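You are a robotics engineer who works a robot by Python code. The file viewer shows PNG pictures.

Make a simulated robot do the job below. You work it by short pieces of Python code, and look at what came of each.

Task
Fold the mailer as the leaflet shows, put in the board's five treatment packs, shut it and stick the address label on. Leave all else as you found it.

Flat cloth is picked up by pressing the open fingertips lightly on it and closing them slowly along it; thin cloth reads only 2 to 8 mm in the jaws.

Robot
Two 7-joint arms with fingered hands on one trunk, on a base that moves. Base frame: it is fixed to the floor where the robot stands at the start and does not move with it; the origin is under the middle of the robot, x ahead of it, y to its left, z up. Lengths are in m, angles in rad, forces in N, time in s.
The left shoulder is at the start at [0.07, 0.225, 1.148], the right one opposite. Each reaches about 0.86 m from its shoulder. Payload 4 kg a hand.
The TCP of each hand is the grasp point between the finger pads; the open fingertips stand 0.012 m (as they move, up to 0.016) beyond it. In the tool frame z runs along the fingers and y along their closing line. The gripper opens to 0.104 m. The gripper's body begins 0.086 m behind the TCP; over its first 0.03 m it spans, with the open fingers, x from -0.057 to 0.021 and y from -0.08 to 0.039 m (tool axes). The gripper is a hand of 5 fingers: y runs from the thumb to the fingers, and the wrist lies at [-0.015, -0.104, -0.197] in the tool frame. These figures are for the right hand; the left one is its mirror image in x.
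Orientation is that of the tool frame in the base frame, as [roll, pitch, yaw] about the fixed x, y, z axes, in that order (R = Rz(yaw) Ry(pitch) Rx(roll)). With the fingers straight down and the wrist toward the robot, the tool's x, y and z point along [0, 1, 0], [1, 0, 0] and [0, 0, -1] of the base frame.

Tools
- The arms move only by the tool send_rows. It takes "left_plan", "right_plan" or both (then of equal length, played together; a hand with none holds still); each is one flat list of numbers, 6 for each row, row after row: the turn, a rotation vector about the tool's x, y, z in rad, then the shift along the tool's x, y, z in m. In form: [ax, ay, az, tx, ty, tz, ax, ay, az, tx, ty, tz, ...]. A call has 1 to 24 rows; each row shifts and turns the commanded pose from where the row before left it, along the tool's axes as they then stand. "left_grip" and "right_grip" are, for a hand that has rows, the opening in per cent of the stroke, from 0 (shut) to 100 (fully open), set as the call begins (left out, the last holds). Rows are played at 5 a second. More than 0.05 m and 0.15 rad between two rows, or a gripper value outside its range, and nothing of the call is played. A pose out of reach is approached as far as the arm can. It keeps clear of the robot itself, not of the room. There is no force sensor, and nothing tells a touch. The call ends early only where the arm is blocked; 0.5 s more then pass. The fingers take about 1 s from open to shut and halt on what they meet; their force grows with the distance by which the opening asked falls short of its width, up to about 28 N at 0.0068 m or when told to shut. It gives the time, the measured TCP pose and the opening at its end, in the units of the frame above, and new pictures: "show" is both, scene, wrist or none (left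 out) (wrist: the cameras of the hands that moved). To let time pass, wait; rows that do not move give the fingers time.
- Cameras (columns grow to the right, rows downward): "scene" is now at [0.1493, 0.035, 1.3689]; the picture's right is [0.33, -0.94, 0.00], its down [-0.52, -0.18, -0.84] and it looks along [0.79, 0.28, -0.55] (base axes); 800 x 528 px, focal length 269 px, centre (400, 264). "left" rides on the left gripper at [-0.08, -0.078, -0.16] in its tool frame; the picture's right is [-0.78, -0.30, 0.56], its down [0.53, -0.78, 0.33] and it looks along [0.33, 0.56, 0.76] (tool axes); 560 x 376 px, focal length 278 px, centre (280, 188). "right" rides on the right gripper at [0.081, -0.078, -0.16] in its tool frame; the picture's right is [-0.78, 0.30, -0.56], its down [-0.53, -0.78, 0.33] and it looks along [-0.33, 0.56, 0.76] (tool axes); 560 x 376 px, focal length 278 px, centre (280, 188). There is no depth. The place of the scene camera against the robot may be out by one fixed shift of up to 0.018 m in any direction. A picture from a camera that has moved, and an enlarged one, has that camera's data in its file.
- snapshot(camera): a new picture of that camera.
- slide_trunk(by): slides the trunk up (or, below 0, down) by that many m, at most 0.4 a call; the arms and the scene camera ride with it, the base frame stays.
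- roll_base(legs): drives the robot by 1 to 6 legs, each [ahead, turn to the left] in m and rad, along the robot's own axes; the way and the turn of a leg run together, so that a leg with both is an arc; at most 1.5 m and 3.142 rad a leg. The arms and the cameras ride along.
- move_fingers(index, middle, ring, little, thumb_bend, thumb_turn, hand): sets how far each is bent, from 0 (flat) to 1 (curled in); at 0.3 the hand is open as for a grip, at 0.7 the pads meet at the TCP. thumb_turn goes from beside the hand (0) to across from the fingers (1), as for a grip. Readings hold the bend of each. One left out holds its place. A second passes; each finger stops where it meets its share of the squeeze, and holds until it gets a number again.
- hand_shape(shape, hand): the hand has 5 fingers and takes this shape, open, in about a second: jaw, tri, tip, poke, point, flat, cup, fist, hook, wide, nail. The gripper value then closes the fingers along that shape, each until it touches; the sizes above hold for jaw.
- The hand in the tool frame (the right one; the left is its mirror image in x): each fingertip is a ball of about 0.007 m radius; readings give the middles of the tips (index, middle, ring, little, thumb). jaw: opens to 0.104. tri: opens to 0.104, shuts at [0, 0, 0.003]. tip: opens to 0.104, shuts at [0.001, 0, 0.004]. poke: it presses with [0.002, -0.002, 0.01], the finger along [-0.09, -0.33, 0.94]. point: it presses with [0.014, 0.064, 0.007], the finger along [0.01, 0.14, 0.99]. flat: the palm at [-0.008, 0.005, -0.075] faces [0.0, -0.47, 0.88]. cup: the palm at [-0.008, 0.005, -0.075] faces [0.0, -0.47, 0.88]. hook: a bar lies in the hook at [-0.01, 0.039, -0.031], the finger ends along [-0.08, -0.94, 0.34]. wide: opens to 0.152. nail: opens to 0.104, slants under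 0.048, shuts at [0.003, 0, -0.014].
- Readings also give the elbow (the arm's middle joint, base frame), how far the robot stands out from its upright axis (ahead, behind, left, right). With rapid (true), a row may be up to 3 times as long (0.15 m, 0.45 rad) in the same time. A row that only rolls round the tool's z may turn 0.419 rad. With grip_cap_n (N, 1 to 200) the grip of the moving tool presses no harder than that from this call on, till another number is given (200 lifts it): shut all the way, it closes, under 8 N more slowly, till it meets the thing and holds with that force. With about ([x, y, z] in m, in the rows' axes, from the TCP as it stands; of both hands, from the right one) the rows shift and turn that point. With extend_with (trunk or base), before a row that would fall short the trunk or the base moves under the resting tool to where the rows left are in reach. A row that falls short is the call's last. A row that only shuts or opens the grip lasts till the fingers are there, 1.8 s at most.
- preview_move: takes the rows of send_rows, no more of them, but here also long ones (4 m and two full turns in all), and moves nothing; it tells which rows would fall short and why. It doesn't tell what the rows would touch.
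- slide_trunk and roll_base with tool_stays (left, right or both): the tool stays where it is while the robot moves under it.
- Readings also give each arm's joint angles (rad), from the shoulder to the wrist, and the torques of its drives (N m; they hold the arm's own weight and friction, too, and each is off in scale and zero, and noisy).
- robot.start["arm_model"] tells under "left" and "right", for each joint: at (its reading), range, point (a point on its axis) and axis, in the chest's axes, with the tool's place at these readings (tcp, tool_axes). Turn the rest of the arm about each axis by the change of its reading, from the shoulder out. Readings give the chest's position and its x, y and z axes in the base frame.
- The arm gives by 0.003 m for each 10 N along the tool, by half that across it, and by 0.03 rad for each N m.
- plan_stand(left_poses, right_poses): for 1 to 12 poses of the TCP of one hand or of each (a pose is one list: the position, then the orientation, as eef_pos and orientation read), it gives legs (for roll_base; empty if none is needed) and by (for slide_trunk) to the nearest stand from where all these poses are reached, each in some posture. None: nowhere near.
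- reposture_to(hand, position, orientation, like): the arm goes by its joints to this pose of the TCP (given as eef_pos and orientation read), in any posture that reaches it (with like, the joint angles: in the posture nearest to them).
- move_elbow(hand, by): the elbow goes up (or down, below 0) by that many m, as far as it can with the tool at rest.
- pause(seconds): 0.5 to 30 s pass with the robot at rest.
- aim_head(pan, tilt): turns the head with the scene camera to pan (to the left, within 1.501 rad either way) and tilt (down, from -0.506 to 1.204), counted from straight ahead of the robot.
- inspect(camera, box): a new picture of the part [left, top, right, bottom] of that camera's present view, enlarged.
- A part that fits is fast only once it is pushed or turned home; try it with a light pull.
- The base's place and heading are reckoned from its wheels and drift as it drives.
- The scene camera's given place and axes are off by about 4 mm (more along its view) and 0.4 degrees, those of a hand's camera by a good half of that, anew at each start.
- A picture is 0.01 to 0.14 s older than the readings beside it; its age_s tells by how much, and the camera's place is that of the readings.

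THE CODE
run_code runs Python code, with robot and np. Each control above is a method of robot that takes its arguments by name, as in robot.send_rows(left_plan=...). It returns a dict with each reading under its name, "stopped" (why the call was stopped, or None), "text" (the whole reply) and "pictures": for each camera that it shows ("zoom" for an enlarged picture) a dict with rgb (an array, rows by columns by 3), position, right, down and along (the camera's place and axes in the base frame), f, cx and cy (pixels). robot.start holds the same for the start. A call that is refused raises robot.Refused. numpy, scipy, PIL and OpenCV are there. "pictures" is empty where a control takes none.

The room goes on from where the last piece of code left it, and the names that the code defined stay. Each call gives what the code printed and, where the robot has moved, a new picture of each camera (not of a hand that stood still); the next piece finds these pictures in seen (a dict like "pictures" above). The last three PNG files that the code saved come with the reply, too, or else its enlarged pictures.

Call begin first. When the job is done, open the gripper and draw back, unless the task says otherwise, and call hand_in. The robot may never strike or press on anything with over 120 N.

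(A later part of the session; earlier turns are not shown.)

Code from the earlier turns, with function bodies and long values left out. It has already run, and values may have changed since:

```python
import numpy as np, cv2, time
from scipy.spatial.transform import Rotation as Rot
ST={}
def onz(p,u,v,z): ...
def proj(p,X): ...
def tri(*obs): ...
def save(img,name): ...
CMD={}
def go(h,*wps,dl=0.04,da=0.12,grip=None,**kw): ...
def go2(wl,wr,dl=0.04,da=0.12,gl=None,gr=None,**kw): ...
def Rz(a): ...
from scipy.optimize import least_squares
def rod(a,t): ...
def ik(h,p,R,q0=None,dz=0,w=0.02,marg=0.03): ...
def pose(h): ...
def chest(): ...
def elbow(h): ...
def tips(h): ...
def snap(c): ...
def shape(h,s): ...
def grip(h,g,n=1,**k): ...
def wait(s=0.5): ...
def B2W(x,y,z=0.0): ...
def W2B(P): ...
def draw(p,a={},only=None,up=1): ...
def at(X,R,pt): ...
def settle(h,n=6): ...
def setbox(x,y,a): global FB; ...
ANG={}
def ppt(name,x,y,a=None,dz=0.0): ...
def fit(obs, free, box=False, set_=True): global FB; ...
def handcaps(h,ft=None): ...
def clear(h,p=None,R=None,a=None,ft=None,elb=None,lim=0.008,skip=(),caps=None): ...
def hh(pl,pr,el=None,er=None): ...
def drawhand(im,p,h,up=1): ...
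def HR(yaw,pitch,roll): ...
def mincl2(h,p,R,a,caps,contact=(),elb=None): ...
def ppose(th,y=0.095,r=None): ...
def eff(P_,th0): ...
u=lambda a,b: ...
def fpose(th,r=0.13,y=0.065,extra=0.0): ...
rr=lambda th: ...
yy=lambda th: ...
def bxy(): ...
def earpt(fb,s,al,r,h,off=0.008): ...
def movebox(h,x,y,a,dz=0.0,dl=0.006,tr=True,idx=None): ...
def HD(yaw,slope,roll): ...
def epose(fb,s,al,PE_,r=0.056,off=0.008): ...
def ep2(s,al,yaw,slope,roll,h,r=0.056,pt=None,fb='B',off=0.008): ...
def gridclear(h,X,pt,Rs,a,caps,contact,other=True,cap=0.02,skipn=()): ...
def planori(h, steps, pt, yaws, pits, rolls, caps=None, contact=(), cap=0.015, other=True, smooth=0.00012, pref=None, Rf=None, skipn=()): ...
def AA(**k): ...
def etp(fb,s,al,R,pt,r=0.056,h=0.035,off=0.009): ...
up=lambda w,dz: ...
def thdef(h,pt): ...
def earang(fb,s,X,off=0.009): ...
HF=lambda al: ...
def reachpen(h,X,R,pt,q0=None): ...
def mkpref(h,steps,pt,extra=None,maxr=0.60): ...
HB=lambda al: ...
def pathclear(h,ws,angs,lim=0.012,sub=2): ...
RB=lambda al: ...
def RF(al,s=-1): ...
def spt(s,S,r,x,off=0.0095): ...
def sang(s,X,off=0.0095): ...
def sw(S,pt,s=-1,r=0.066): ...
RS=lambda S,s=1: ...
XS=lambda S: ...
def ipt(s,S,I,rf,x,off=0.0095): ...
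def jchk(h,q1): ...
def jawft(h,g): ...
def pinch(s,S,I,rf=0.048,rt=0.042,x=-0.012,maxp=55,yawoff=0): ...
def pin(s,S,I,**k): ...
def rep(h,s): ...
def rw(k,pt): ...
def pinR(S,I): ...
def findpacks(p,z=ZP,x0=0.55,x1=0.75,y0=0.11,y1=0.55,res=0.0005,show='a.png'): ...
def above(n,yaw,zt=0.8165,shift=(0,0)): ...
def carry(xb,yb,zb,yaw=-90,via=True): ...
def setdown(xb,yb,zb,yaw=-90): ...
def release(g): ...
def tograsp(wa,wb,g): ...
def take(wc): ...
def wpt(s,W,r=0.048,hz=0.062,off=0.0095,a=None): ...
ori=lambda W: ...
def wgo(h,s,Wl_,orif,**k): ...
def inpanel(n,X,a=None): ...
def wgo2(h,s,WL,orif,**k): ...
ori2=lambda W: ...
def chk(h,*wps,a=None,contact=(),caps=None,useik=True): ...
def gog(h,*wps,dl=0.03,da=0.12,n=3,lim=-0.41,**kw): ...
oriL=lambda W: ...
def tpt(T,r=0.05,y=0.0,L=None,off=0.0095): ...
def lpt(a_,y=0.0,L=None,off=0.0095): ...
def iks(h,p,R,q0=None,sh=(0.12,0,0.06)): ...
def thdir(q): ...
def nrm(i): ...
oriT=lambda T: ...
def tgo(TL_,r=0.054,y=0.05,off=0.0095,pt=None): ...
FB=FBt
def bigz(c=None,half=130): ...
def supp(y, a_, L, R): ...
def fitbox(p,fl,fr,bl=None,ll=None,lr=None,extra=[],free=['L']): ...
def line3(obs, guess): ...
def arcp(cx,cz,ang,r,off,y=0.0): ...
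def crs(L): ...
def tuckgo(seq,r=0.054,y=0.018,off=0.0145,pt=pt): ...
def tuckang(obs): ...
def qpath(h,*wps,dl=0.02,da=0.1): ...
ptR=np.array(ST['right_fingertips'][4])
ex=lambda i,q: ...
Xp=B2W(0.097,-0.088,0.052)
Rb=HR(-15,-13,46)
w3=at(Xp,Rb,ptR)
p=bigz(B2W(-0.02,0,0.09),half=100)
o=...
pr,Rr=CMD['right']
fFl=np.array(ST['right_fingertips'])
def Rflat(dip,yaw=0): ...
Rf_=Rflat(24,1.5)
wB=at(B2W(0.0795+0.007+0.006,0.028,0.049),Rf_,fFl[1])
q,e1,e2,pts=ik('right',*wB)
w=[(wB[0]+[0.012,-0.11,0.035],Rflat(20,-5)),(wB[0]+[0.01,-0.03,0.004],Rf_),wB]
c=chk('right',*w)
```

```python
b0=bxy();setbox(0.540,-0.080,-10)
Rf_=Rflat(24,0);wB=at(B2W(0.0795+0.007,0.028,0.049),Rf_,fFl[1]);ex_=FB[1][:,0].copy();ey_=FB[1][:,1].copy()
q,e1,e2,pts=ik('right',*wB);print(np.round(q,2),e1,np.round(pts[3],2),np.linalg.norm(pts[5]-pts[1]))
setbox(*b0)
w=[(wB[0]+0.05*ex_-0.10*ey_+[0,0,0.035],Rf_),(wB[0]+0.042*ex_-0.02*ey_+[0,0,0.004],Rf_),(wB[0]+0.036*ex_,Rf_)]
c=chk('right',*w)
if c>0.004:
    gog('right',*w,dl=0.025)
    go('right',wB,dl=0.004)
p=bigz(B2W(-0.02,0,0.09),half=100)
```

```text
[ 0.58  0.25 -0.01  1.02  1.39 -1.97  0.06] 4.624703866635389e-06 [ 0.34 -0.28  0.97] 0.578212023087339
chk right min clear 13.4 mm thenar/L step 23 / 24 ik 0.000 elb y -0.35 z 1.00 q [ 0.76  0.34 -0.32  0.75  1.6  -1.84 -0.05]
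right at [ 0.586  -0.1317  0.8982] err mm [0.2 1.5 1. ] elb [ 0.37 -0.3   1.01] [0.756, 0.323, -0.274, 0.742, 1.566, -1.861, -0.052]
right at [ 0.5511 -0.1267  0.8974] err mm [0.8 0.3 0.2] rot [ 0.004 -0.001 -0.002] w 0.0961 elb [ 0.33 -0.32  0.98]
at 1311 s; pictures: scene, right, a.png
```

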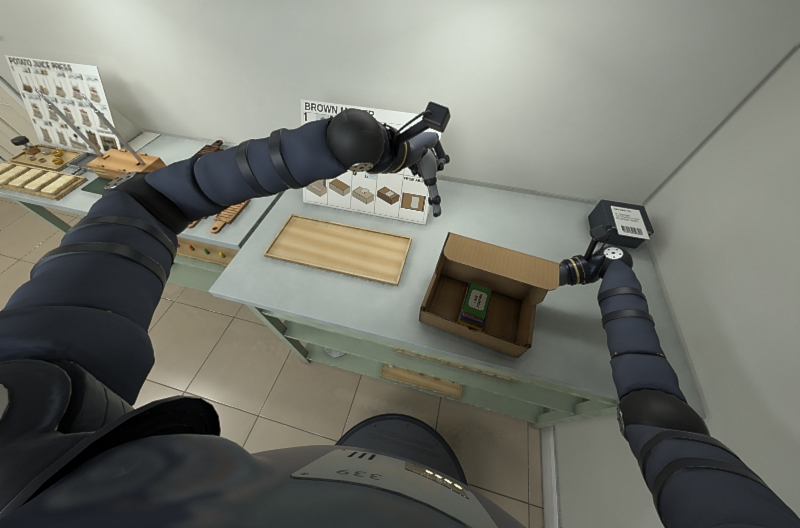

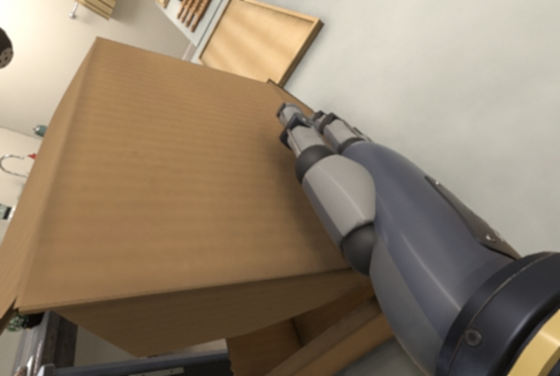

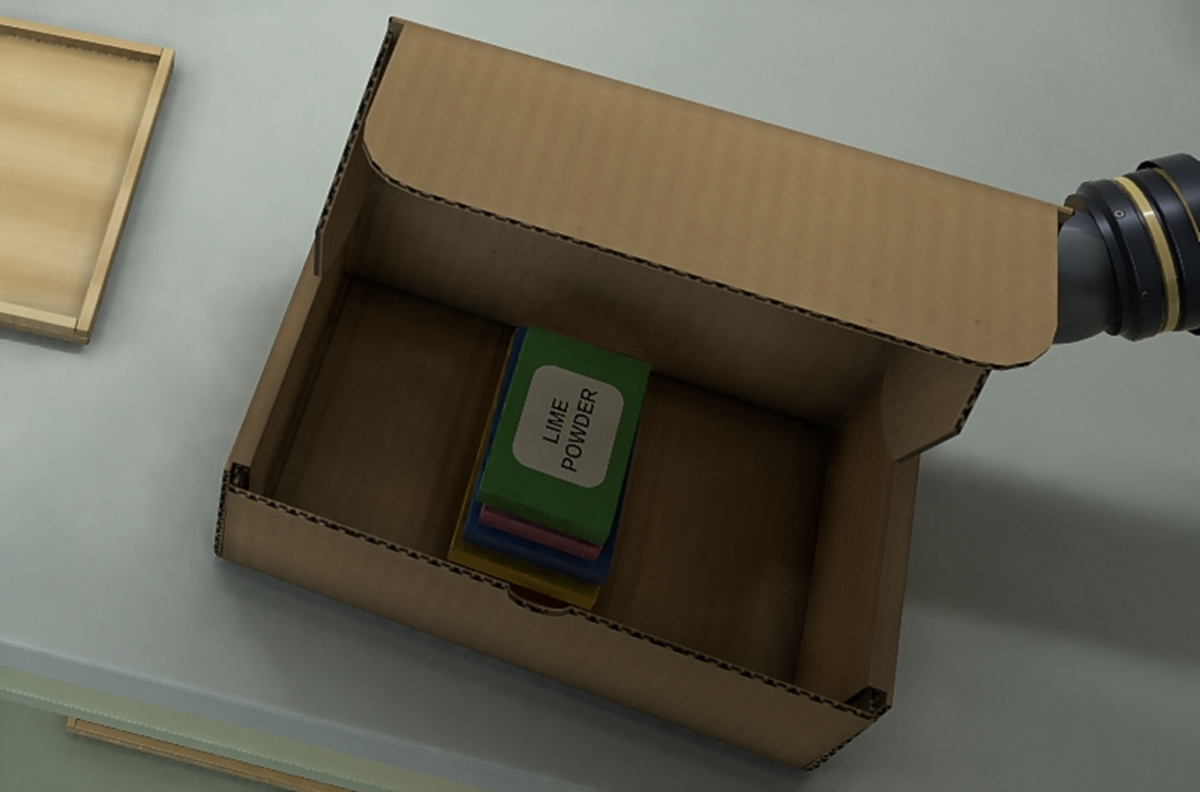

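```python
setbox(0.535,-0.075,-7)
pr_=snap('right')
o=[(p,'F',-151,114,*u(228,486)),(p,'F',-151,-114,*u(878,716)),(p,'base',-76,116,*u(217,555)),(p,'base',-76,-116,*u(808,770)),(p,'L',302,106,*u(390,18)),(p,'L',302,-106,*u(1073,211)),(p,'Wr',269,-173,*u(958,433)),(p,'Wr',216,-173,*u(898,461)),(p,'Wl',216,173,*u(317,274)),(pr_,'L',302,106,97,38),(pr_,'L',302,-106,18,309)]
fit(o,['F','L','Wl','Wr'],box=True)
print('right tips',np.round(W2B(tips('right'))*1000).tolist(),clear('right',lim=0.008))
ANG['T']=69
G=46;fP=jawft('left',G);cP=handcaps('left',fP);DCH=np.linalg.norm((fP[1]-fP[4])[1:])
def lidpt(L,a_,b_):
    t=np.radians(L+ANG['B']-90);h=W2B(ppt('L',151,0))[[0,2]]
    return h+a_*np.array([-np.sin(t),np.cos(t)])+b_*np.array([-np.cos(t),-np.sin(t)])
def pinchpose(L,T,r=0.042,y=0.0,of=0.0095,ot=0.0105,f=None):
    f=fP if f is None else f;D=np.linalg.norm((f[1]-f[4])[1:]);t=np.radians(T)
    at_,bt=0.151+r*np.cos(t)+ot*np.sin(t),r*np.sin(t)-ot*np.cos(t)
    af=at_-np.sqrt(D*D-(bt+of)**2);Pt=lidpt(L,at_,bt);Pf=lidpt(L,af,-of);d=Pf-Pt;e=(f[1]-f[4])[1:]
    pit=np.degrees(np.arctan2(d[1],d[0])+np.arctan2(e[1],e[0]));R=HR(0,pit,0)
    return at(B2W(Pt[0],y,Pt[1]),R,f[4]),pit,0.151-af
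q=None
for L,T in [(23,69),(30,80),(38,95),(48,103),(58,104),(66,104),(73,102)]:
    w_,pit,df=pinchpose(L,T,y=-0.01);q,e1,e2,pts=ik('left',*w_,q)
    print(L,T,'pit %.0f df %.0f'%(pit,df*1000),np.round(q,2),round(e1,3),np.round(pts[3],2),'tip',np.round(W2B(ppt('T',371,0,AA(L=L,T=T)))[[0,2]]*1000),clear('left',*w_,a=AA(L=L,T=T),caps=cP,lim=0.006))
print('wall top',W2B(ppt('F',-151,0)))
```

```text
{'F': 87.6, 'L': 21.0, 'Wl': 86.9, 'Wr': 97.3} box [ 0.537  -0.0724] -7.59 res mm [1.4 1.2 2.2 5.  2.6 3.9 0.1 0.4 0.7 7.3 9.4]
right tips [[91.0, 17.0, 74.0], [92.0, 18.0, 50.0], [91.0, 1.0, 33.0], [90.0, -32.0, 23.0], [91.0, -13.0, 118.0]] {'idx3/B': 6, 'mid3/B': 8, 'rng3/B': 7, 'lit3/B': 7, 'palm/B': 7, 'idx3/L': 6, 'palm/L': 8, 'then/L': 3}
23 69 pit -23 df 19 [ 1.46  0.   -1.36  1.46  1.19 -1.69  1.26] 0.0 [0.47 0.23 1.19] tip [-44. 216.] {'idx3/L': 3, 'mid3/L': 2, 'rng3/L': 6, 'th2/T': 5}
30 80 pit -10 df 22 [ 1.43  0.06 -1.44  1.72  0.98 -1.67  1.45] 0.0 [0.47 0.25 1.18] tip [-58. 186.] {'idx3/L': 3, 'mid3/L': 3, 'rng3/L': 6, 'th2/T': 5}
38 95 pit 3 df 28 [ 1.41  0.07 -1.56  1.91  0.72 -1.69  1.64] 0.0 [0.47 0.25 1.17] tip [-61. 151.] {'idx3/L': 3, 'mid3/L': 2, 'rng3/L': 5, 'th2/T': 5}
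48 103 pit 14 df 33 [ 1.37  0.05 -1.71  2.01  0.47 -1.75  1.79] 0.0 [0.47 0.25 1.16] tip [-64. 119.] {'idx3/L': 3, 'mid3/L': 2, 'rng3/L': 5, 'th2/T': 5}
58 104 pit 24 df 34 [ 1.33  0.   -1.88  2.05  0.24 -1.84  1.92] 0.0 [0.46 0.23 1.14] tip [-68.  93.] {'idx3/L': 3, 'mid3/L': 3, 'rng3/L': 5, 'th2/T': 5}
66 104 pit 32 df 34 [ 1.29 -0.05 -2.02  2.03  0.06 -1.92  2.  ] 0.0 [0.46 0.22 1.13] tip [-69.  73.] {'idx3/L': 3, 'mid3/L': 3, 'rng3/L': 5, 'th2/T': 5}
73 102 pit 39 df 33 [ 1.15 -0.04 -2.06  1.98 -0.2  -1.98  1.94] 0.0 [0.44 0.22 1.08] tip [-70.  55.] {'th2/F': 3, 'idx3/L': 3, 'mid3/L': 2, 'rng3/L': 5, 'th2/T': 5}
wall top [-0.0781  0.      0.0759]
at 1311 s; pictures: none, as the robot has not moved
```

```python
fit(o[:-2],['F','L','Wl','Wr'],box=True)
print('right tips',np.round(W2B(tips('right'))*1000).tolist(),clear('right',lim=0.008))
print(ST['left_joint angles'],elbow('left'))
for q0 in ([0.6,0.0,-0.7,2.0,0.2,-1.5,1.2],[0.9,0.0,-1.1,2.0,0.3,-1.6,1.4]):
  q=q0
  for L,T in [(30,80),(38,95),(48,103),(58,104),(66,104),(73,102)]:
    w_,pit,df=pinchpose(L,T,y=-0.01);q,e1,e2,pts=ik('left',*w_,q)
    print(L,T,'pit %.0f'%pit,np.round(q,2),round(e1,3),np.round(pts[3],2),np.round(pts[5],2),hh(w_,pose('right'),pts[3],elbow('right')))
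```

```text
{'F': 85.1, 'L': 22.6, 'Wl': 87.7, 'Wr': 95.6} box [ 0.5403 -0.0716] -6.95 res mm [0.4 0.1 0.4 1.1 0.6 1.3 0.5 0.9 0.1]
right tips [[88.0, 14.0, 74.0], [89.0, 15.0, 50.0], [88.0, -1.0, 33.0], [86.0, -34.0, 23.0], [87.0, -16.0, 118.0]] {'idx3/B': 3, 'mid3/B': 5, 'rng3/B': 4, 'lit2/B': 7, 'lit3/B': 3, 'palm/B': 3, 'idx3/L': 3, 'palm/L': 4, 'then/L': 1, 'th1/L': 6, 'palm/EBr': 7, 'palm/Wr': 7, 'then/Wr': 7}
[1.295, 0.688, -1.21, 1.998, 0.787, -1.105, 1.513] [0.4016 0.444  1.1574]
30 80 pit -10 [ 1.04 -0.08 -1.04  1.71  0.53 -1.98  1.12] 0.0 [0.43 0.21 1.07] [ 0.47 -0.06  1.22] (101, 'mid1', 'th1')
38 95 pit 3 [ 0.98 -0.01 -1.2   1.89  0.31 -1.92  1.23] 0.0 [0.42 0.23 1.05] [ 0.41 -0.05  1.18] (100, 'mid1', 'th1')
48 103 pit 14 [ 0.94  0.04 -1.38  2.    0.09 -1.88  1.34] 0.0 [0.41 0.24 1.03] [ 0.37 -0.05  1.14] (102, 'mid1', 'th1')
58 104 pit 24 [ 0.91  0.07 -1.56  2.04 -0.15 -1.86  1.44] 0.0 [0.4  0.25 1.02] [ 0.33 -0.04  1.09] (109, 'mid1', 'th1')
66 104 pit 32 [ 0.88  0.08 -1.7   2.02 -0.35 -1.85  1.53] 0.0 [0.4  0.26 1.01] [ 0.3  -0.04  1.04] (98, 'cam', 'fore')
73 102 pit 39 [ 0.86  0.07 -1.82  1.97 -0.51 -1.86  1.6 ] 0.0 [0.39 0.26 1.01] [ 0.28 -0.03  1.  ] (96, 'cam', 'fore')
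30 80 pit -10 [ 1.07 -0.06 -1.08  1.71  0.57 -1.96  1.16] 0.0 [0.44 0.21 1.08] [ 0.47 -0.06  1.22] (101, 'mid1', 'th1')
38 95 pit 3 [ 1.02  0.   -1.23  1.89  0.36 -1.91  1.27] 0.0 [0.43 0.23 1.06] [ 0.41 -0.05  1.18] (100, 'mid1', 'th1')
48 103 pit 14 [ 0.98  0.04 -1.41  2.    0.12 -1.88  1.38] 0.0 [0.42 0.25 1.04] [ 0.37 -0.05  1.14] (102, 'mid1', 'th1')
58 104 pit 24 [ 0.94  0.07 -1.59  2.04 -0.12 -1.87  1.48] 0.0 [0.41 0.25 1.03] [ 0.33 -0.04  1.09] (109, 'mid1', 'th1')
66 104 pit 32 [ 0.92  0.07 -1.73  2.02 -0.31 -1.87  1.57] 0.0 [0.41 0.25 1.02] [ 0.3  -0.04  1.04] (98, 'cam', 'fore')
73 102 pit 39 [ 0.9   0.06 -1.85  1.97 -0.48 -1.88  1.64] 0.0 [0.4  0.25 1.01] [ 0.28 -0.03  1.  ] (96, 'cam', 'fore')
at 1311 s; pictures: none, as the robot has not moved
```

```python
from scipy.optimize import brentq
def pinchpose(L,T,r=0.042,y=0.0,of=0.0095,ot=0.0105,f=None,phi=-22,minpit=-99):
    f=fP if f is None else f;t=np.radians(T)
    at_,bt=0.151+r*np.cos(t)+ot*np.sin(t),r*np.sin(t)-ot*np.cos(t);Pt=lidpt(L,at_,bt);X=B2W(Pt[0],y,Pt[1])
    l=np.radians(L+ANG['B']-90);n=FB[1]@np.array([np.cos(l),0,np.sin(l)]);Q=rod(n,np.radians(phi))
    h=lidpt(L,0,0);H0=B2W(h[0],0,h[1])
    def gap(pit):
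        p_,R_=at(X,Q@HR(0,pit,0),f[4]);return ((f[:3]@R_.T+p_-H0)@n).min()-of
    pit=max(brentq(gap,np.degrees(l)-75,np.degrees(l)+10),minpit);w_=at(X,Q@HR(0,pit,0),f[4])
    return w_,pit,np.round(W2B(f@w_[1].T+w_[0])[[0,1,2]]*1000).tolist()
for phi in (-18,-28):
  q=[1.0,0.0,-1.0,1.7,0.6,-1.7,1.1]
  for L,T in [(23,69),(30,80),(38,95),(48,103),(58,104),(66,104),(73,102)]:
    w_,pit,df=pinchpose(L,T,y=0.0,phi=phi);q,e1,e2,pts=ik('left',*w_,q)
    print(phi,L,T,'pit %.0f'%pit,np.round(q,2),round(e1,3),np.round(pts[3],2),df,clear('left',*w_,a=AA(L=L,T=T),caps=cP,lim=0.007))
```

```text
-18 23 69 pit -23 [ 1.03  0.   -0.85  1.59  0.87 -1.79  0.96] 0.0 [0.43 0.24 1.07] [[41.0, -19.0, 207.0], [43.0, -3.0, 202.0], [47.0, 13.0, 200.0]] {'idx3/L': 3, 'mid3/L': 3, 'rng3/L': 6, 'th2/T': 5}
-18 30 80 pit -10 [ 0.94  0.08 -0.94  1.85  0.67 -1.71  1.04] 0.0 [0.42 0.26 1.04] [[27.0, -18.0, 199.0], [29.0, -2.0, 194.0], [33.0, 15.0, 193.0]] {'idx3/L': 3, 'mid3/L': 3, 'rng3/L': 6, 'th2/T': 5}
-18 38 95 pit 3 [ 0.84  0.16 -1.06  2.03  0.41 -1.61  1.11] 0.0 [0.4  0.29 1.01] [[14.0, -16.0, 185.0], [17.0, -0.0, 180.0], [21.0, 16.0, 180.0]] {'idx3/L': 3, 'mid3/L': 2, 'rng3/L': 5, 'th2/T': 5}
-18 48 103 pit 14 [ 0.75  0.23 -1.19  2.14  0.13 -1.51  1.17] 0.0 [0.37 0.31 0.99] [[-0.0, -16.0, 169.0], [3.0, -0.0, 164.0], [7.0, 16.0, 165.0]] {'idx3/L': 3, 'mid3/L': 2, 'rng3/L': 5, 'th2/T': 5}
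-18 58 104 pit 24 [ 0.67  0.28 -1.33  2.18 -0.18 -1.41  1.23] 0.0 [0.35 0.32 0.97] [[-15.0, -16.0, 153.0], [-10.0, -0.0, 150.0], [-7.0, 16.0, 151.0]] {'idx3/L': 3, 'mid3/L': 3, 'rng3/L': 5, 'th2/T': 5}
-18 66 104 pit 32 [ 0.6   0.32 -1.43  2.16 -0.44 -1.32  1.3 ] 0.0 [0.33 0.34 0.96] [[-25.0, -16.0, 139.0], [-20.0, -0.0, 136.0], [-16.0, 16.0, 138.0]] {'idx3/L': 3, 'mid3/L': 3, 'rng3/L': 5, 'th2/T': 5}
-18 73 102 pit 39 [ 0.55  0.35 -1.51  2.11 -0.67 -1.25  1.39] 0.0 [0.31 0.34 0.96] [[-33.0, -16.0, 127.0], [-28.0, -0.0, 124.0], [-24.0, 16.0, 126.0]] {'th2/F': 4, 'idx3/L': 3, 'mid3/L': 3, 'rng3/L': 5, 'th2/T': 5}
-28 23 69 pit -23 [ 0.96  0.04 -0.78  1.62  0.94 -1.68  0.87] 0.0 [0.42 0.25 1.05] [[40.0, -26.0, 211.0], [42.0, -11.0, 203.0], [48.0, 5.0, 199.0]] {'idx3/L': 3, 'mid3/L': 2, 'rng3/L': 6, 'idx3/T': 6, 'th2/T': 5}
-28 30 80 pit -10 [ 0.85  0.12 -0.85  1.87  0.74 -1.58  0.94] 0.0 [0.4  0.28 1.02] [[25.0, -24.0, 202.0], [29.0, -9.0, 195.0], [34.0, 7.0, 191.0]] {'idx3/L': 3, 'mid3/L': 3, 'rng3/L': 6, 'th2/T': 5}
-28 38 95 pit 3 [ 0.72  0.2  -0.94  2.05  0.48 -1.44  0.97] 0.0 [0.37 0.3  0.99] [[12.0, -22.0, 188.0], [16.0, -7.0, 181.0], [22.0, 9.0, 178.0]] {'idx3/L': 3, 'mid3/L': 2, 'rng3/L': 5, 'th2/T': 5}
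-28 48 103 pit 14 [ 0.6   0.27 -1.03  2.15  0.21 -1.29  0.99] 0.0 [0.33 0.32 0.96] [[-3.0, -21.0, 171.0], [3.0, -6.0, 165.0], [9.0, 10.0, 163.0]] {'idx3/L': 3, 'mid3/L': 3, 'rng3/L': 5, 'th2/T': 5}
-28 58 104 pit 24 [ 0.47  0.33 -1.12  2.19 -0.07 -1.13  1.01] 0.0 [0.3  0.34 0.95] [[-17.0, -21.0, 155.0], [-11.0, -6.0, 150.0], [-5.0, 10.0, 149.0]] {'idx3/L': 3, 'mid3/L': 3, 'rng3/L': 5, 'th2/T': 5}
-28 66 104 pit 32 [ 0.37  0.36 -1.17  2.17 -0.33 -0.98  1.05] 0.0 [0.26 0.35 0.93] [[-27.0, -21.0, 141.0], [-20.0, -6.0, 137.0], [-14.0, 10.0, 137.0]] {'idx3/L': 3, 'mid3/L': 3, 'rng3/L': 5, 'th2/T': 5}
-28 73 102 pit 39 [ 0.27  0.38 -1.18  2.13 -0.57 -0.83  1.12] 0.0 [0.23 0.36 0.93] [[-36.0, -21.0, 128.0], [-28.0, -6.0, 125.0], [-22.0, 10.0, 126.0]] {'th2/F': 4, 'idx3/L': 3, 'mid3/L': 3, 'rng3/L': 5, 'th2/T': 5}
at 1311 s; pictures: none, as the robot has not moved
```

```python
shape('left','jaw');grip('left',G,n=4,grip_cap_n=200,quiet=True);settle('left')
fP=np.array(ST['left_fingertips']);print(fP,jawft('left',G))
PP=lambda L,T,**k: pinchpose(L,T,**{**dict(y=-0.008,phi=-20),**k})[0]
w0=PP(23,69);wa=(w0[0]+[0,0,0.035],w0[1]);wb=(w0[0]+[0,0,0.008],w0[1])
pl,Rl=CMD['left'];print(pl,wa[0])
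c=chk('left',wa,wb)
if c>0.005: go('left',wa,dl=0.025);go('left',wb,dl=0.01)
p=bigz(B2W(-0.02,0,0.12),half=110);pl_=snap('left');save(draw(pl_,ANG,up=2),'b.png')
```

```text
[[-0.0065  0.0307  0.0046]
 [ 0.0109  0.0309  0.0022]
 [ 0.0271  0.0318  0.0007]
 [ 0.0412  0.0346 -0.0118]
 [-0.0002 -0.0322  0.0028]] [[-0.006   0.0309  0.0056]
 [ 0.011   0.0309  0.0061]
 [ 0.0275  0.0319  0.0021]
 [ 0.0425  0.0316 -0.0131]
 [-0.     -0.0319  0.0046]]
[0.6488 0.0508 1.0949] [ 0.5538 -0.088   1.0593]
chk left min clear 4.2 mm idx3/L step 17 / 18 ik 0.000 elb y 0.29 z 1.16 q [ 1.4   0.19 -1.32  1.59  1.3  -1.38  1.16]
at 1315 s; pictures: scene, left, a.png, b.png
```

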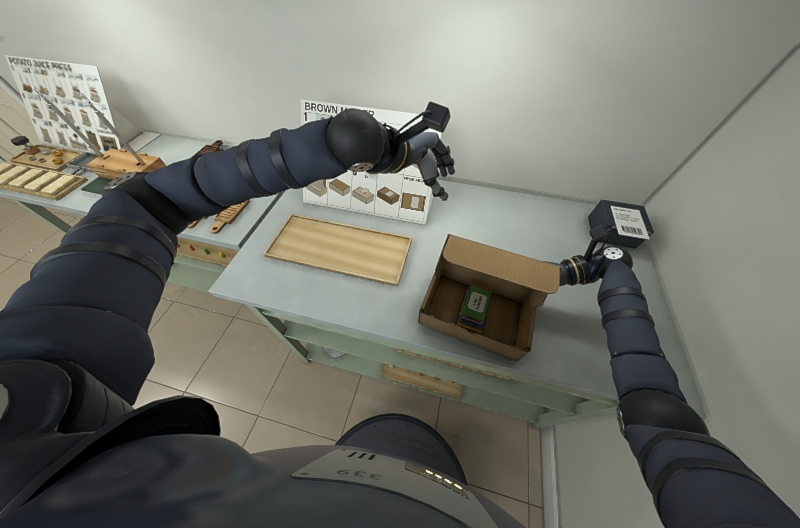

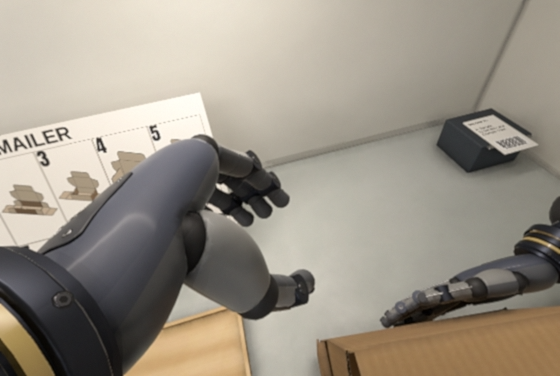

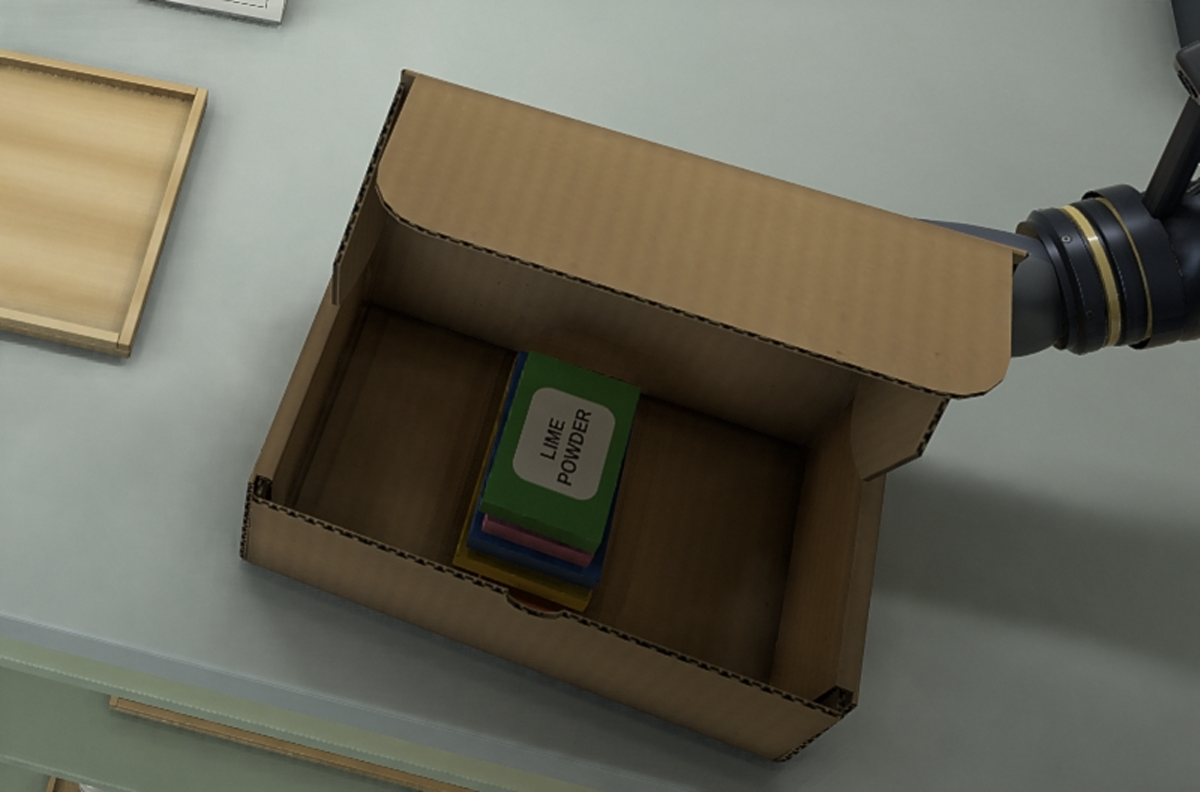

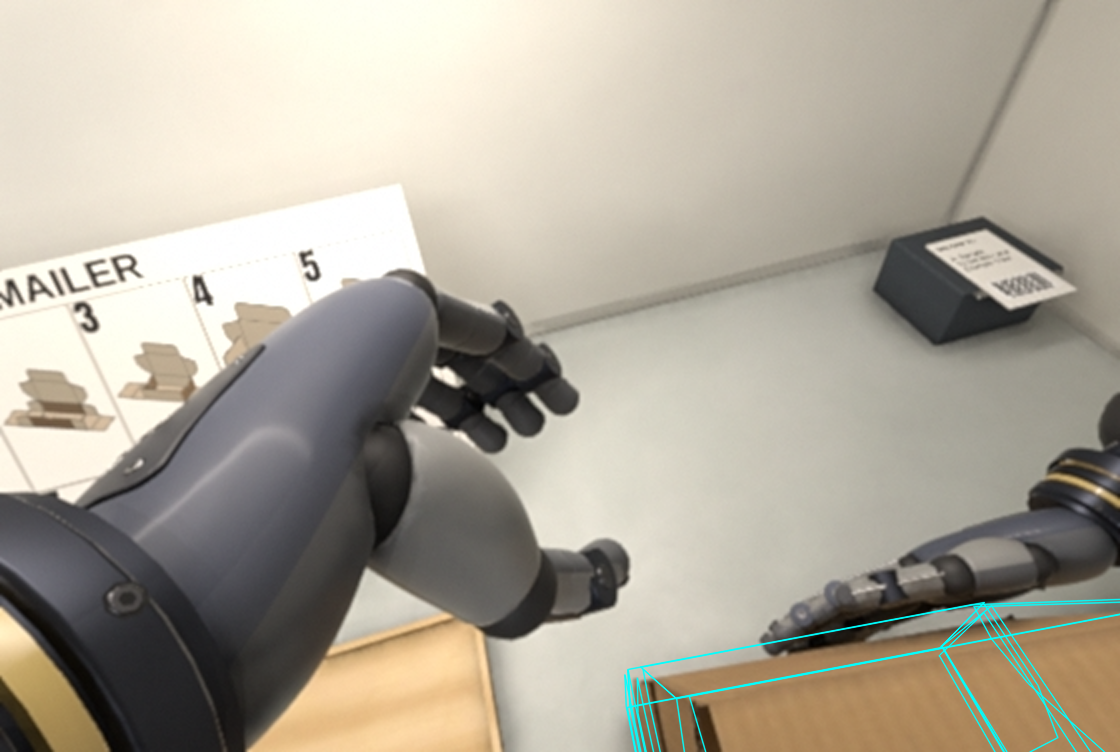

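```python
c=chk('left',wa)
if c>0.008:
    go('left',wa,dl=0.025);go('left',wb,dl=0.01)
    print(np.round(W2B(tips('left'))*1000).tolist(),np.round(W2B(fP@wb[1].T+wb[0])*1000).tolist())
p=bigz(B2W(-0.02,0,0.12),half=110);pl_=snap('left');save(draw(pl_,ANG,up=2),'b.png')
```

```text
chk left min clear 19.7 mm rng3/T step 14 / 15 ik 0.000 elb y 0.29 z 1.16 q [ 1.44  0.18 -1.29  1.58  1.34 -1.42  1.16]
left at [ 0.5505 -0.0887  1.0584] err mm [-3.4 -0.7 -0.9] rot [0.002 0.003 0.002] w 0.0484 elb [0.47 0.3  1.19]
left at [ 0.5498 -0.0882  1.0311] err mm [-4.  -0.2 -1.2] rot [0.002 0.003 0.002] w 0.0484 elb [0.47 0.29 1.18]
[[37.0, -30.0, 214.0], [40.0, -13.0, 211.0], [43.0, 3.0, 206.0], [52.0, 18.0, 212.0], [-19.0, -9.0, 236.0]] [[41.0, -29.0, 215.0], [44.0, -12.0, 212.0], [47.0, 3.0, 208.0], [56.0, 19.0, 213.0], [-15.0, -8.0, 237.0]]
at 1318 s; pictures: scene, left, a.png, b.png
```

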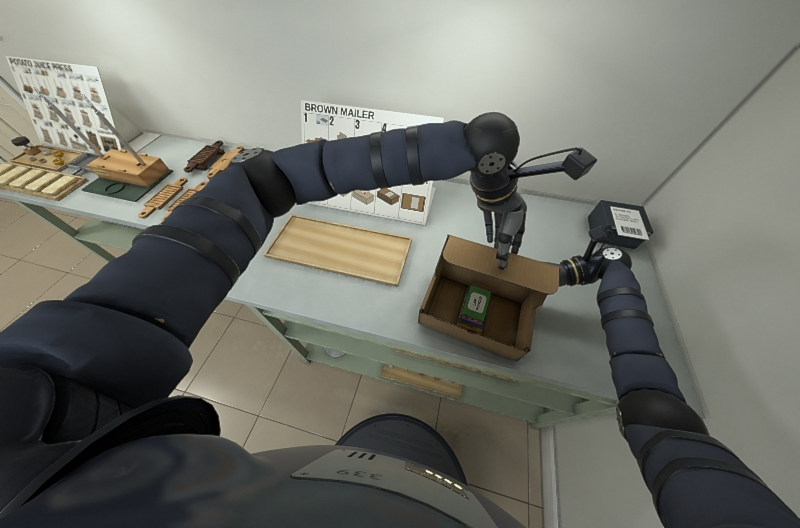

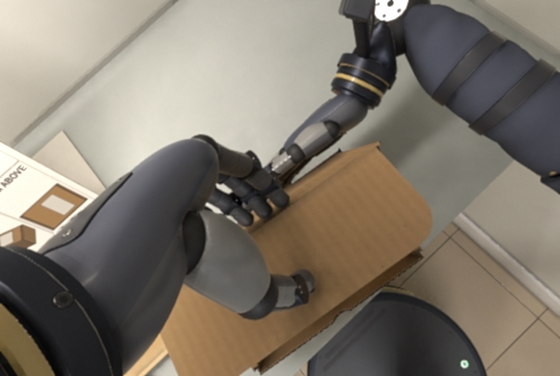

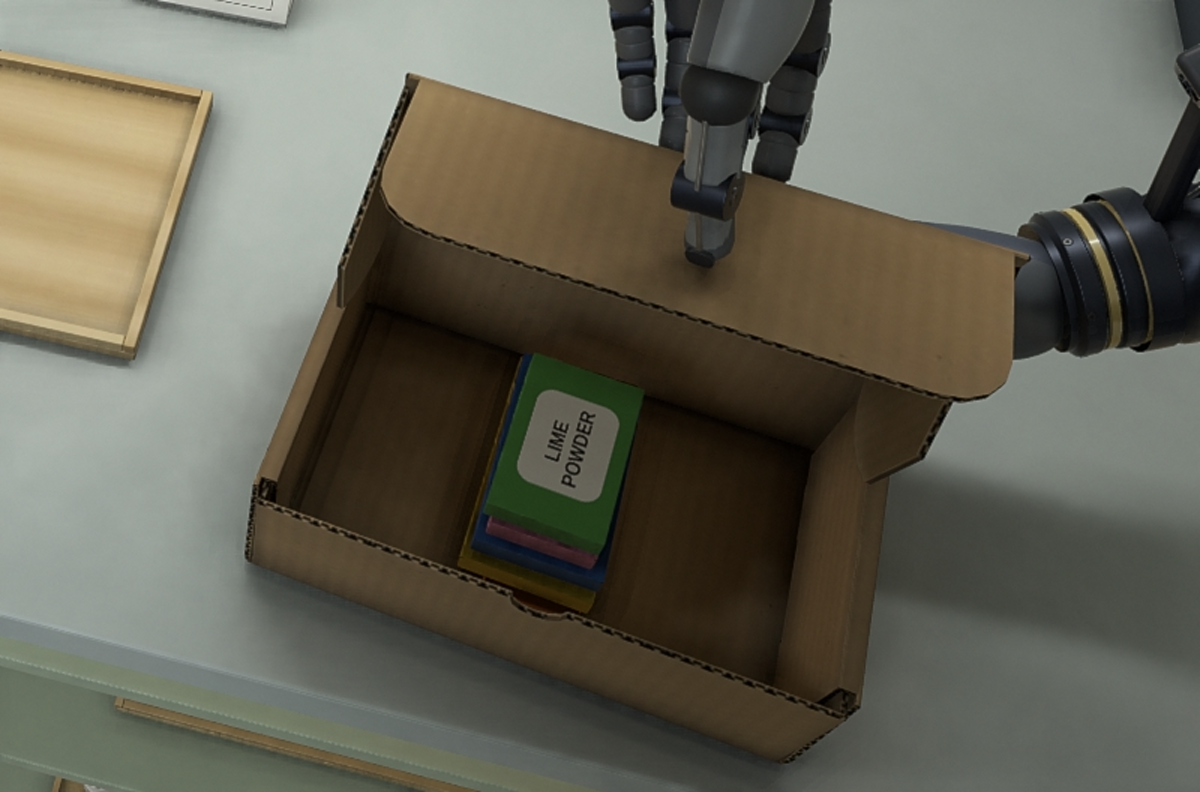

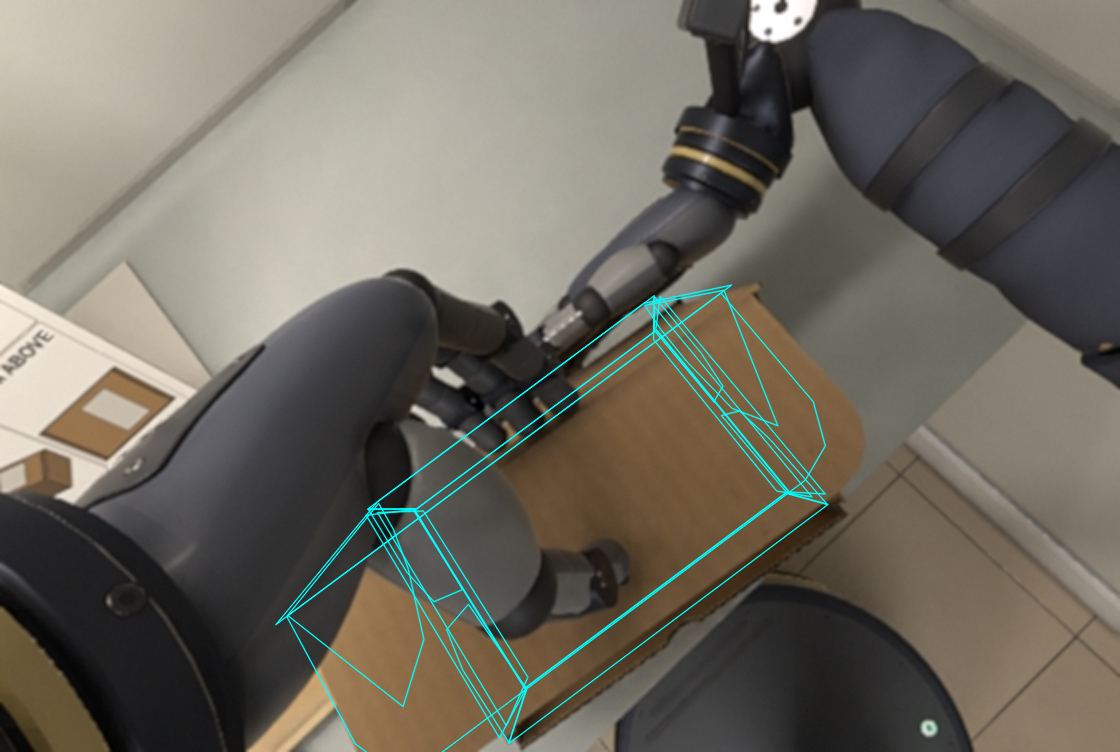

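```python
pr_=snap('right')
for nm,o_,m in (('lid R',[(pl_,381,143.5),(p,*u(1030,258))],('L',302,-106)),('F R',[(pl_,423.5,256.5),(p,*u(848,715))],('F',-151,-114)),('F L',[(pl_,260.5,373.5),(p,*u(258,501))],('F',-151,114))):
    X,e=tri(*o_);print(nm,np.round(W2B(X)*1000,1),e,np.round(W2B(ppt(*m))*1000,1),'left cam only',np.round(W2B(onz(pl_,o_[0][1],o_[0][2],ppt(*m)[2]))*1000,1))
save(draw(pr_,ANG,up=2),'b.png')
im=drawhand(cv2.resize(p['rgb'],None,fx=1.5,fy=1.5,interpolation=cv2.INTER_CUBIC),p,'left',1.5);save(drawhand(im,p,'right',1.5),'a.png')
```

```text
lid R [  20.9 -109.4  218.5] [0.0031, 0.0031] [  27.9 -106.   218.1] left cam only [  21.  -112.9  218.1]
F R [ -90.  -115.8   78.6] [0.0027, 0.0027] [ -81.5 -114.    75.7] left cam only [ -91.1 -119.2   75.7]
F L [-86.8 112.2  72.9] [0.002, 0.002] [-81.5 114.   75.7] left cam only [-86.8 109.   75.7]
at 1318 s; pictures: b.png, a.png
```

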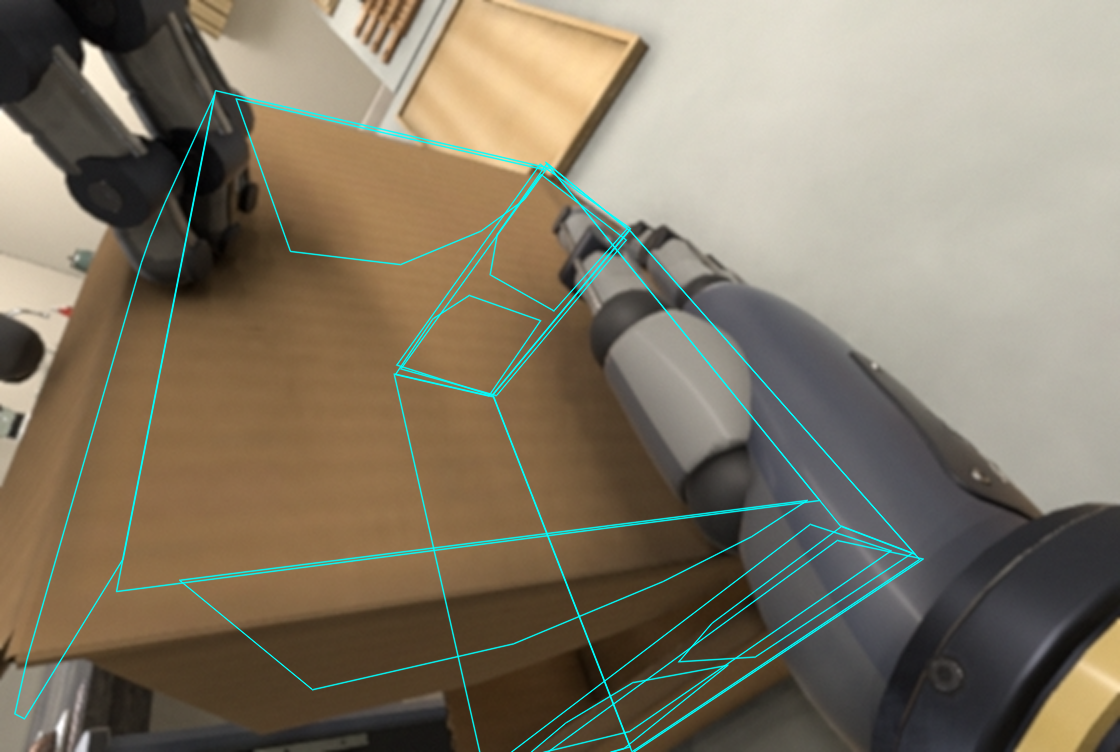

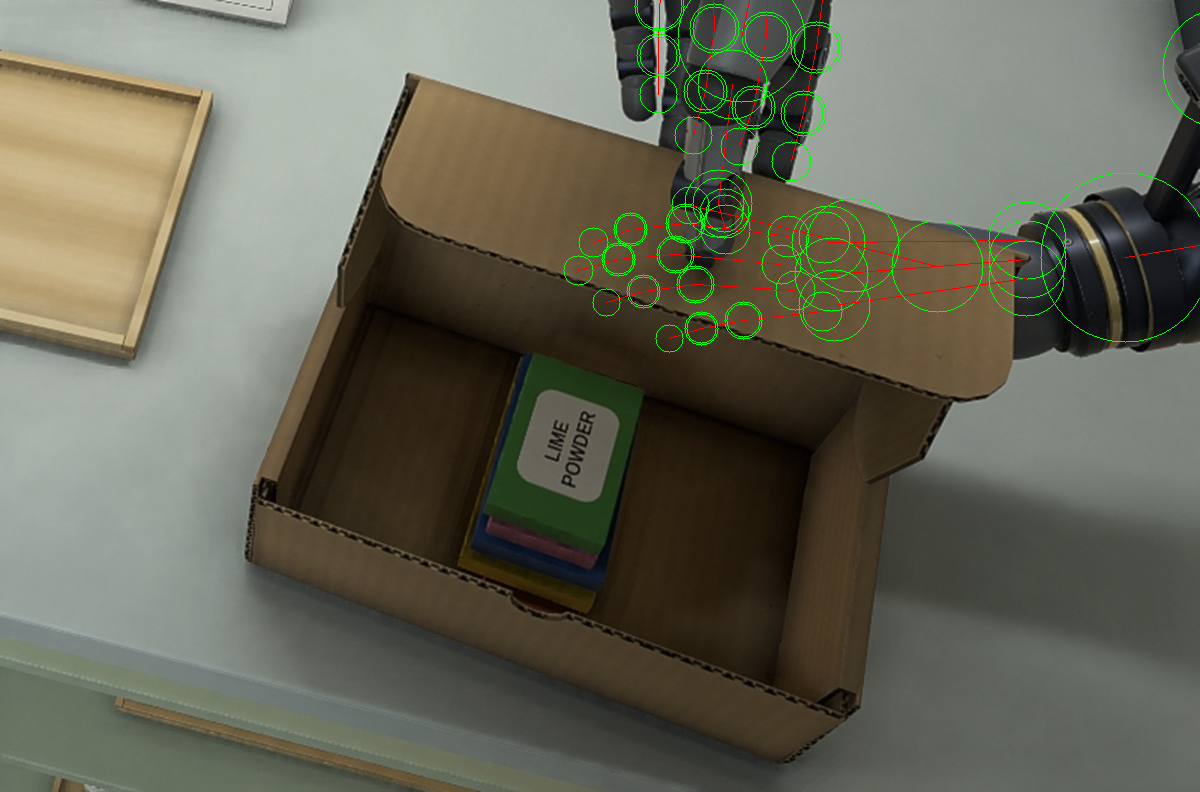

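```python
oS=[('F',-151,114,258,501),('F',-151,-114,848,715),('base',-76,116,248,561),('base',-76,-116,781,762),('L',302,106,409,74),('L',302,-106,1030,258),('Wr',269,-173,922,458),('Wr',216,-173,868,482),('Wl',216,173,340,307)]
oW=[(pl_,'L',302,-106,381,143.5),(pl_,'F',-151,-114,423.5,256.5),(pl_,'F',-151,114,260.5,373.5),(pr_,'L',302,-106,5,331),(pr_,'Wr',269,-173,141,364),(pr_,'Wr',216,-173,200,361),(pr_,'B',151,114,270.5,86)]
print('scene only');fit([(p,n,x,y,*u(a,b)) for n,x,y,a,b in oS],['F','L','Wl','Wr'],box=True,set_=False)
print('wrists only');fit(oW,['L'],box=True,set_=False)
FBk=FB;a0=bxy()[2]
def fj(q):
    global FB
    FB=(FBk[0]+[q[0]/1000,q[1]/1000,0],Rz(a0+q[2]));a=AA(F=q[3],L=q[4],Wr=q[5],Wl=q[6]);ps=dict(p);ps['position']=p['position']+q[7:10]/1000;out=[]
    for pic,n,x,y,a_,b_ in [(ps,n,x,y,*u(a_,b_)) for n,x,y,a_,b_ in oS]+oW:
        X=ppt(n,x,y,a);out+=list((proj(pic,X)-[a_,b_])/pic['f']*np.linalg.norm(X-pic['position'])*1000)
    return np.r_[out,q[9]*0.2]
r=least_squares(fj,[0,0,0,85,23,96,88,0,0,0]);print(np.round(r.x,1),np.round(np.linalg.norm(fj(r.x)[:-1].reshape(-1,2),axis=1),1));FB=FBk
```

```text
scene only
{'F': 85.0, 'L': 22.5, 'Wl': 87.8, 'Wr': 95.8} box [ 0.534  -0.0716] -7.55 res mm [0.5 0.3 0.5 0.6 1.3 1.  0.6 0.8 0.4]
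wrists only
{'L': 16.7} box [ 0.5278 -0.077 ] -9.72 res mm [ 6.6  9.9  2.7  2.6  8.1 25.2  5.5]
[-15.6  -3.7  -1.5  90.   18.2  95.1  86.   -9.2  -1.9  11.7] [ 3.8  3.9  3.2  7.1  4.2  2.   1.8  1.5  1.8  1.1  2.9  1.9  3.7  7.4 25.8  8.9]
at 1318 s; pictures: none, as the robot has not moved
```

```python
oW=[o_ for o_ in oW if o_[1]!='Wr']
print('wrists only');fit(oW,['L'],box=True,set_=False)
r=least_squares(fj,[0,0,0,85,23,96,88,0,0,0]);print(np.round(r.x,1),np.round(np.linalg.norm(fj(r.x)[:-1].reshape(-1,2),axis=1),1));FB=FBk
print(chest(),p['position'],pose('right')[0],CMD['right'][0])
wait(0.5);print(chest(),pose('right')[0],pose('left')[0])
```

```text
wrists only
{'L': 20.2} box [ 0.5314 -0.0769] -8.35 res mm [2.5 1.9 0.8 6.6 3.7]
[-8.9 -5.1 -0.9 85.8 21.1 95.6 86.9 -3.6 -4.1  5. ] [1.  1.7 0.8 1.7 0.8 0.7 0.2 0.4 1.  0.7 0.7 0.4 7.7 3.7]
(array([0.0743, 0.0254, 1.2271]), array([[ 1.    ,  0.0001,  0.0003],
       [-0.0001,  1.    , -0.0001],
       [-0.0003,  0.0001,  1.    ]])) [0.2137 0.0317 1.4177] [ 0.5511 -0.1267  0.8973] [ 0.5503 -0.127   0.8972]
(array([0.0742, 0.0253, 1.2271]), array([[ 1.    ,  0.0001,  0.0002],
       [-0.0001,  1.    , -0.0001],
       [-0.0002,  0.0001,  1.    ]])) [ 0.5511 -0.1267  0.8974] [ 0.5498 -0.0882  1.0312]
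at 1319 s; pictures: scene
```

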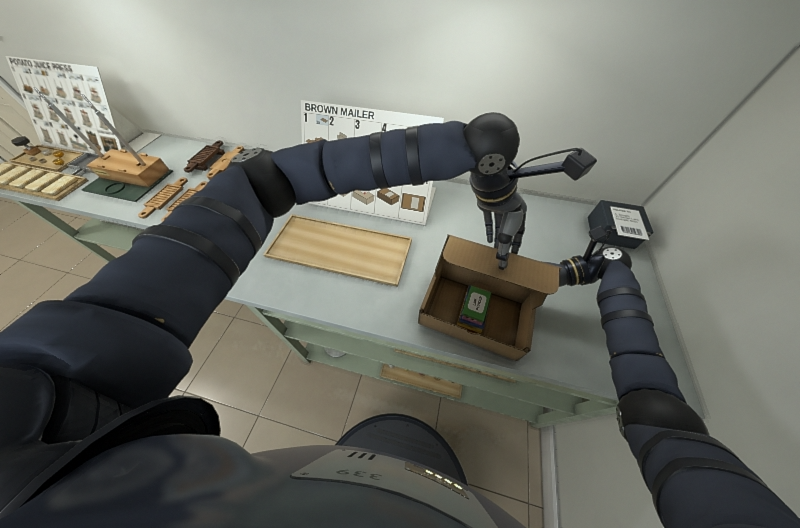

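```python
fj(r.x);ANG.update(F=r.x[3],L=r.x[4],Wr=r.x[5],Wl=r.x[6]);SCO=r.x[7:10]/1000
def fixcam(p,c):
    if c=='scene': p['position']=p['raw']+SCO
    return p
print(bxy(),'right tips',np.round(W2B(tips('right'))*1000).tolist(),clear('right',lim=0.012))
gap=W2B(tips('right'))[:4,0].min()-0.0795-0.007;print('gap',gap)
EL=np.array([0.0035,0,0.001])
def PC(L,T,**k):
    w_=PP(L,T,**k);return (w_[0]+EL,w_[1])
pr,Rr=CMD['right'];ex_=FB[1][:,0]
seq=[(23,69),(28,77),(33,86),(40,94)]
go2([PC(L,T) for L,T in seq],[(pr-ex_*gap*t,Rr) for t in (0,0.15,0.55,1.0)],dl=0.006,da=0.06)
print(np.round(W2B(tips('left'))*1000).tolist(),np.round(W2B(fP@PP(40,94)[1].T+PP(40,94)[0])*1000).tolist())
p=bigz(B2W(-0.02,0,0.10),half=100);save(draw(p,AA(L=40,T=94)),'b.png')
```

```text
(np.float64(0.5313769727790981), np.float64(-0.07668886586444021), np.float64(-7.862588821121678)) right tips [[96.0, 22.0, 73.0], [97.0, 23.0, 49.0], [96.0, 6.0, 34.0], [95.0, -26.0, 23.0], [96.0, -8.0, 118.0]] {'idx3/B': 10, 'rng3/B': 12, 'lit3/B': 12, 'idx3/L': 11, 'then/L': 9}
gap 0.008498656042493787
left at [ 0.5088 -0.0871  0.9876] err mm [-5.  -0.3 -0.3] rot [0.001 0.007 0.003] w 0.0484 elb [0.46 0.33 1.15]
right at [ 0.5434 -0.1257  0.8971] err mm [ 1.5  0.2 -0.1] rot [ 0.002 -0.004 -0.003] w 0.0961 elb [ 0.32 -0.32  0.97]
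[[8.0, -26.0, 184.0], [12.0, -9.0, 181.0], [16.0, 6.0, 179.0], [21.0, 22.0, 187.0], [-52.0, -8.0, 177.0]] [[9.0, -26.0, 183.0], [13.0, -9.0, 181.0], [17.0, 7.0, 178.0], [22.0, 23.0, 186.0], [-51.0, -8.0, 177.0]]
at 1322 s; pictures: scene, right, left, a.png, b.png
```

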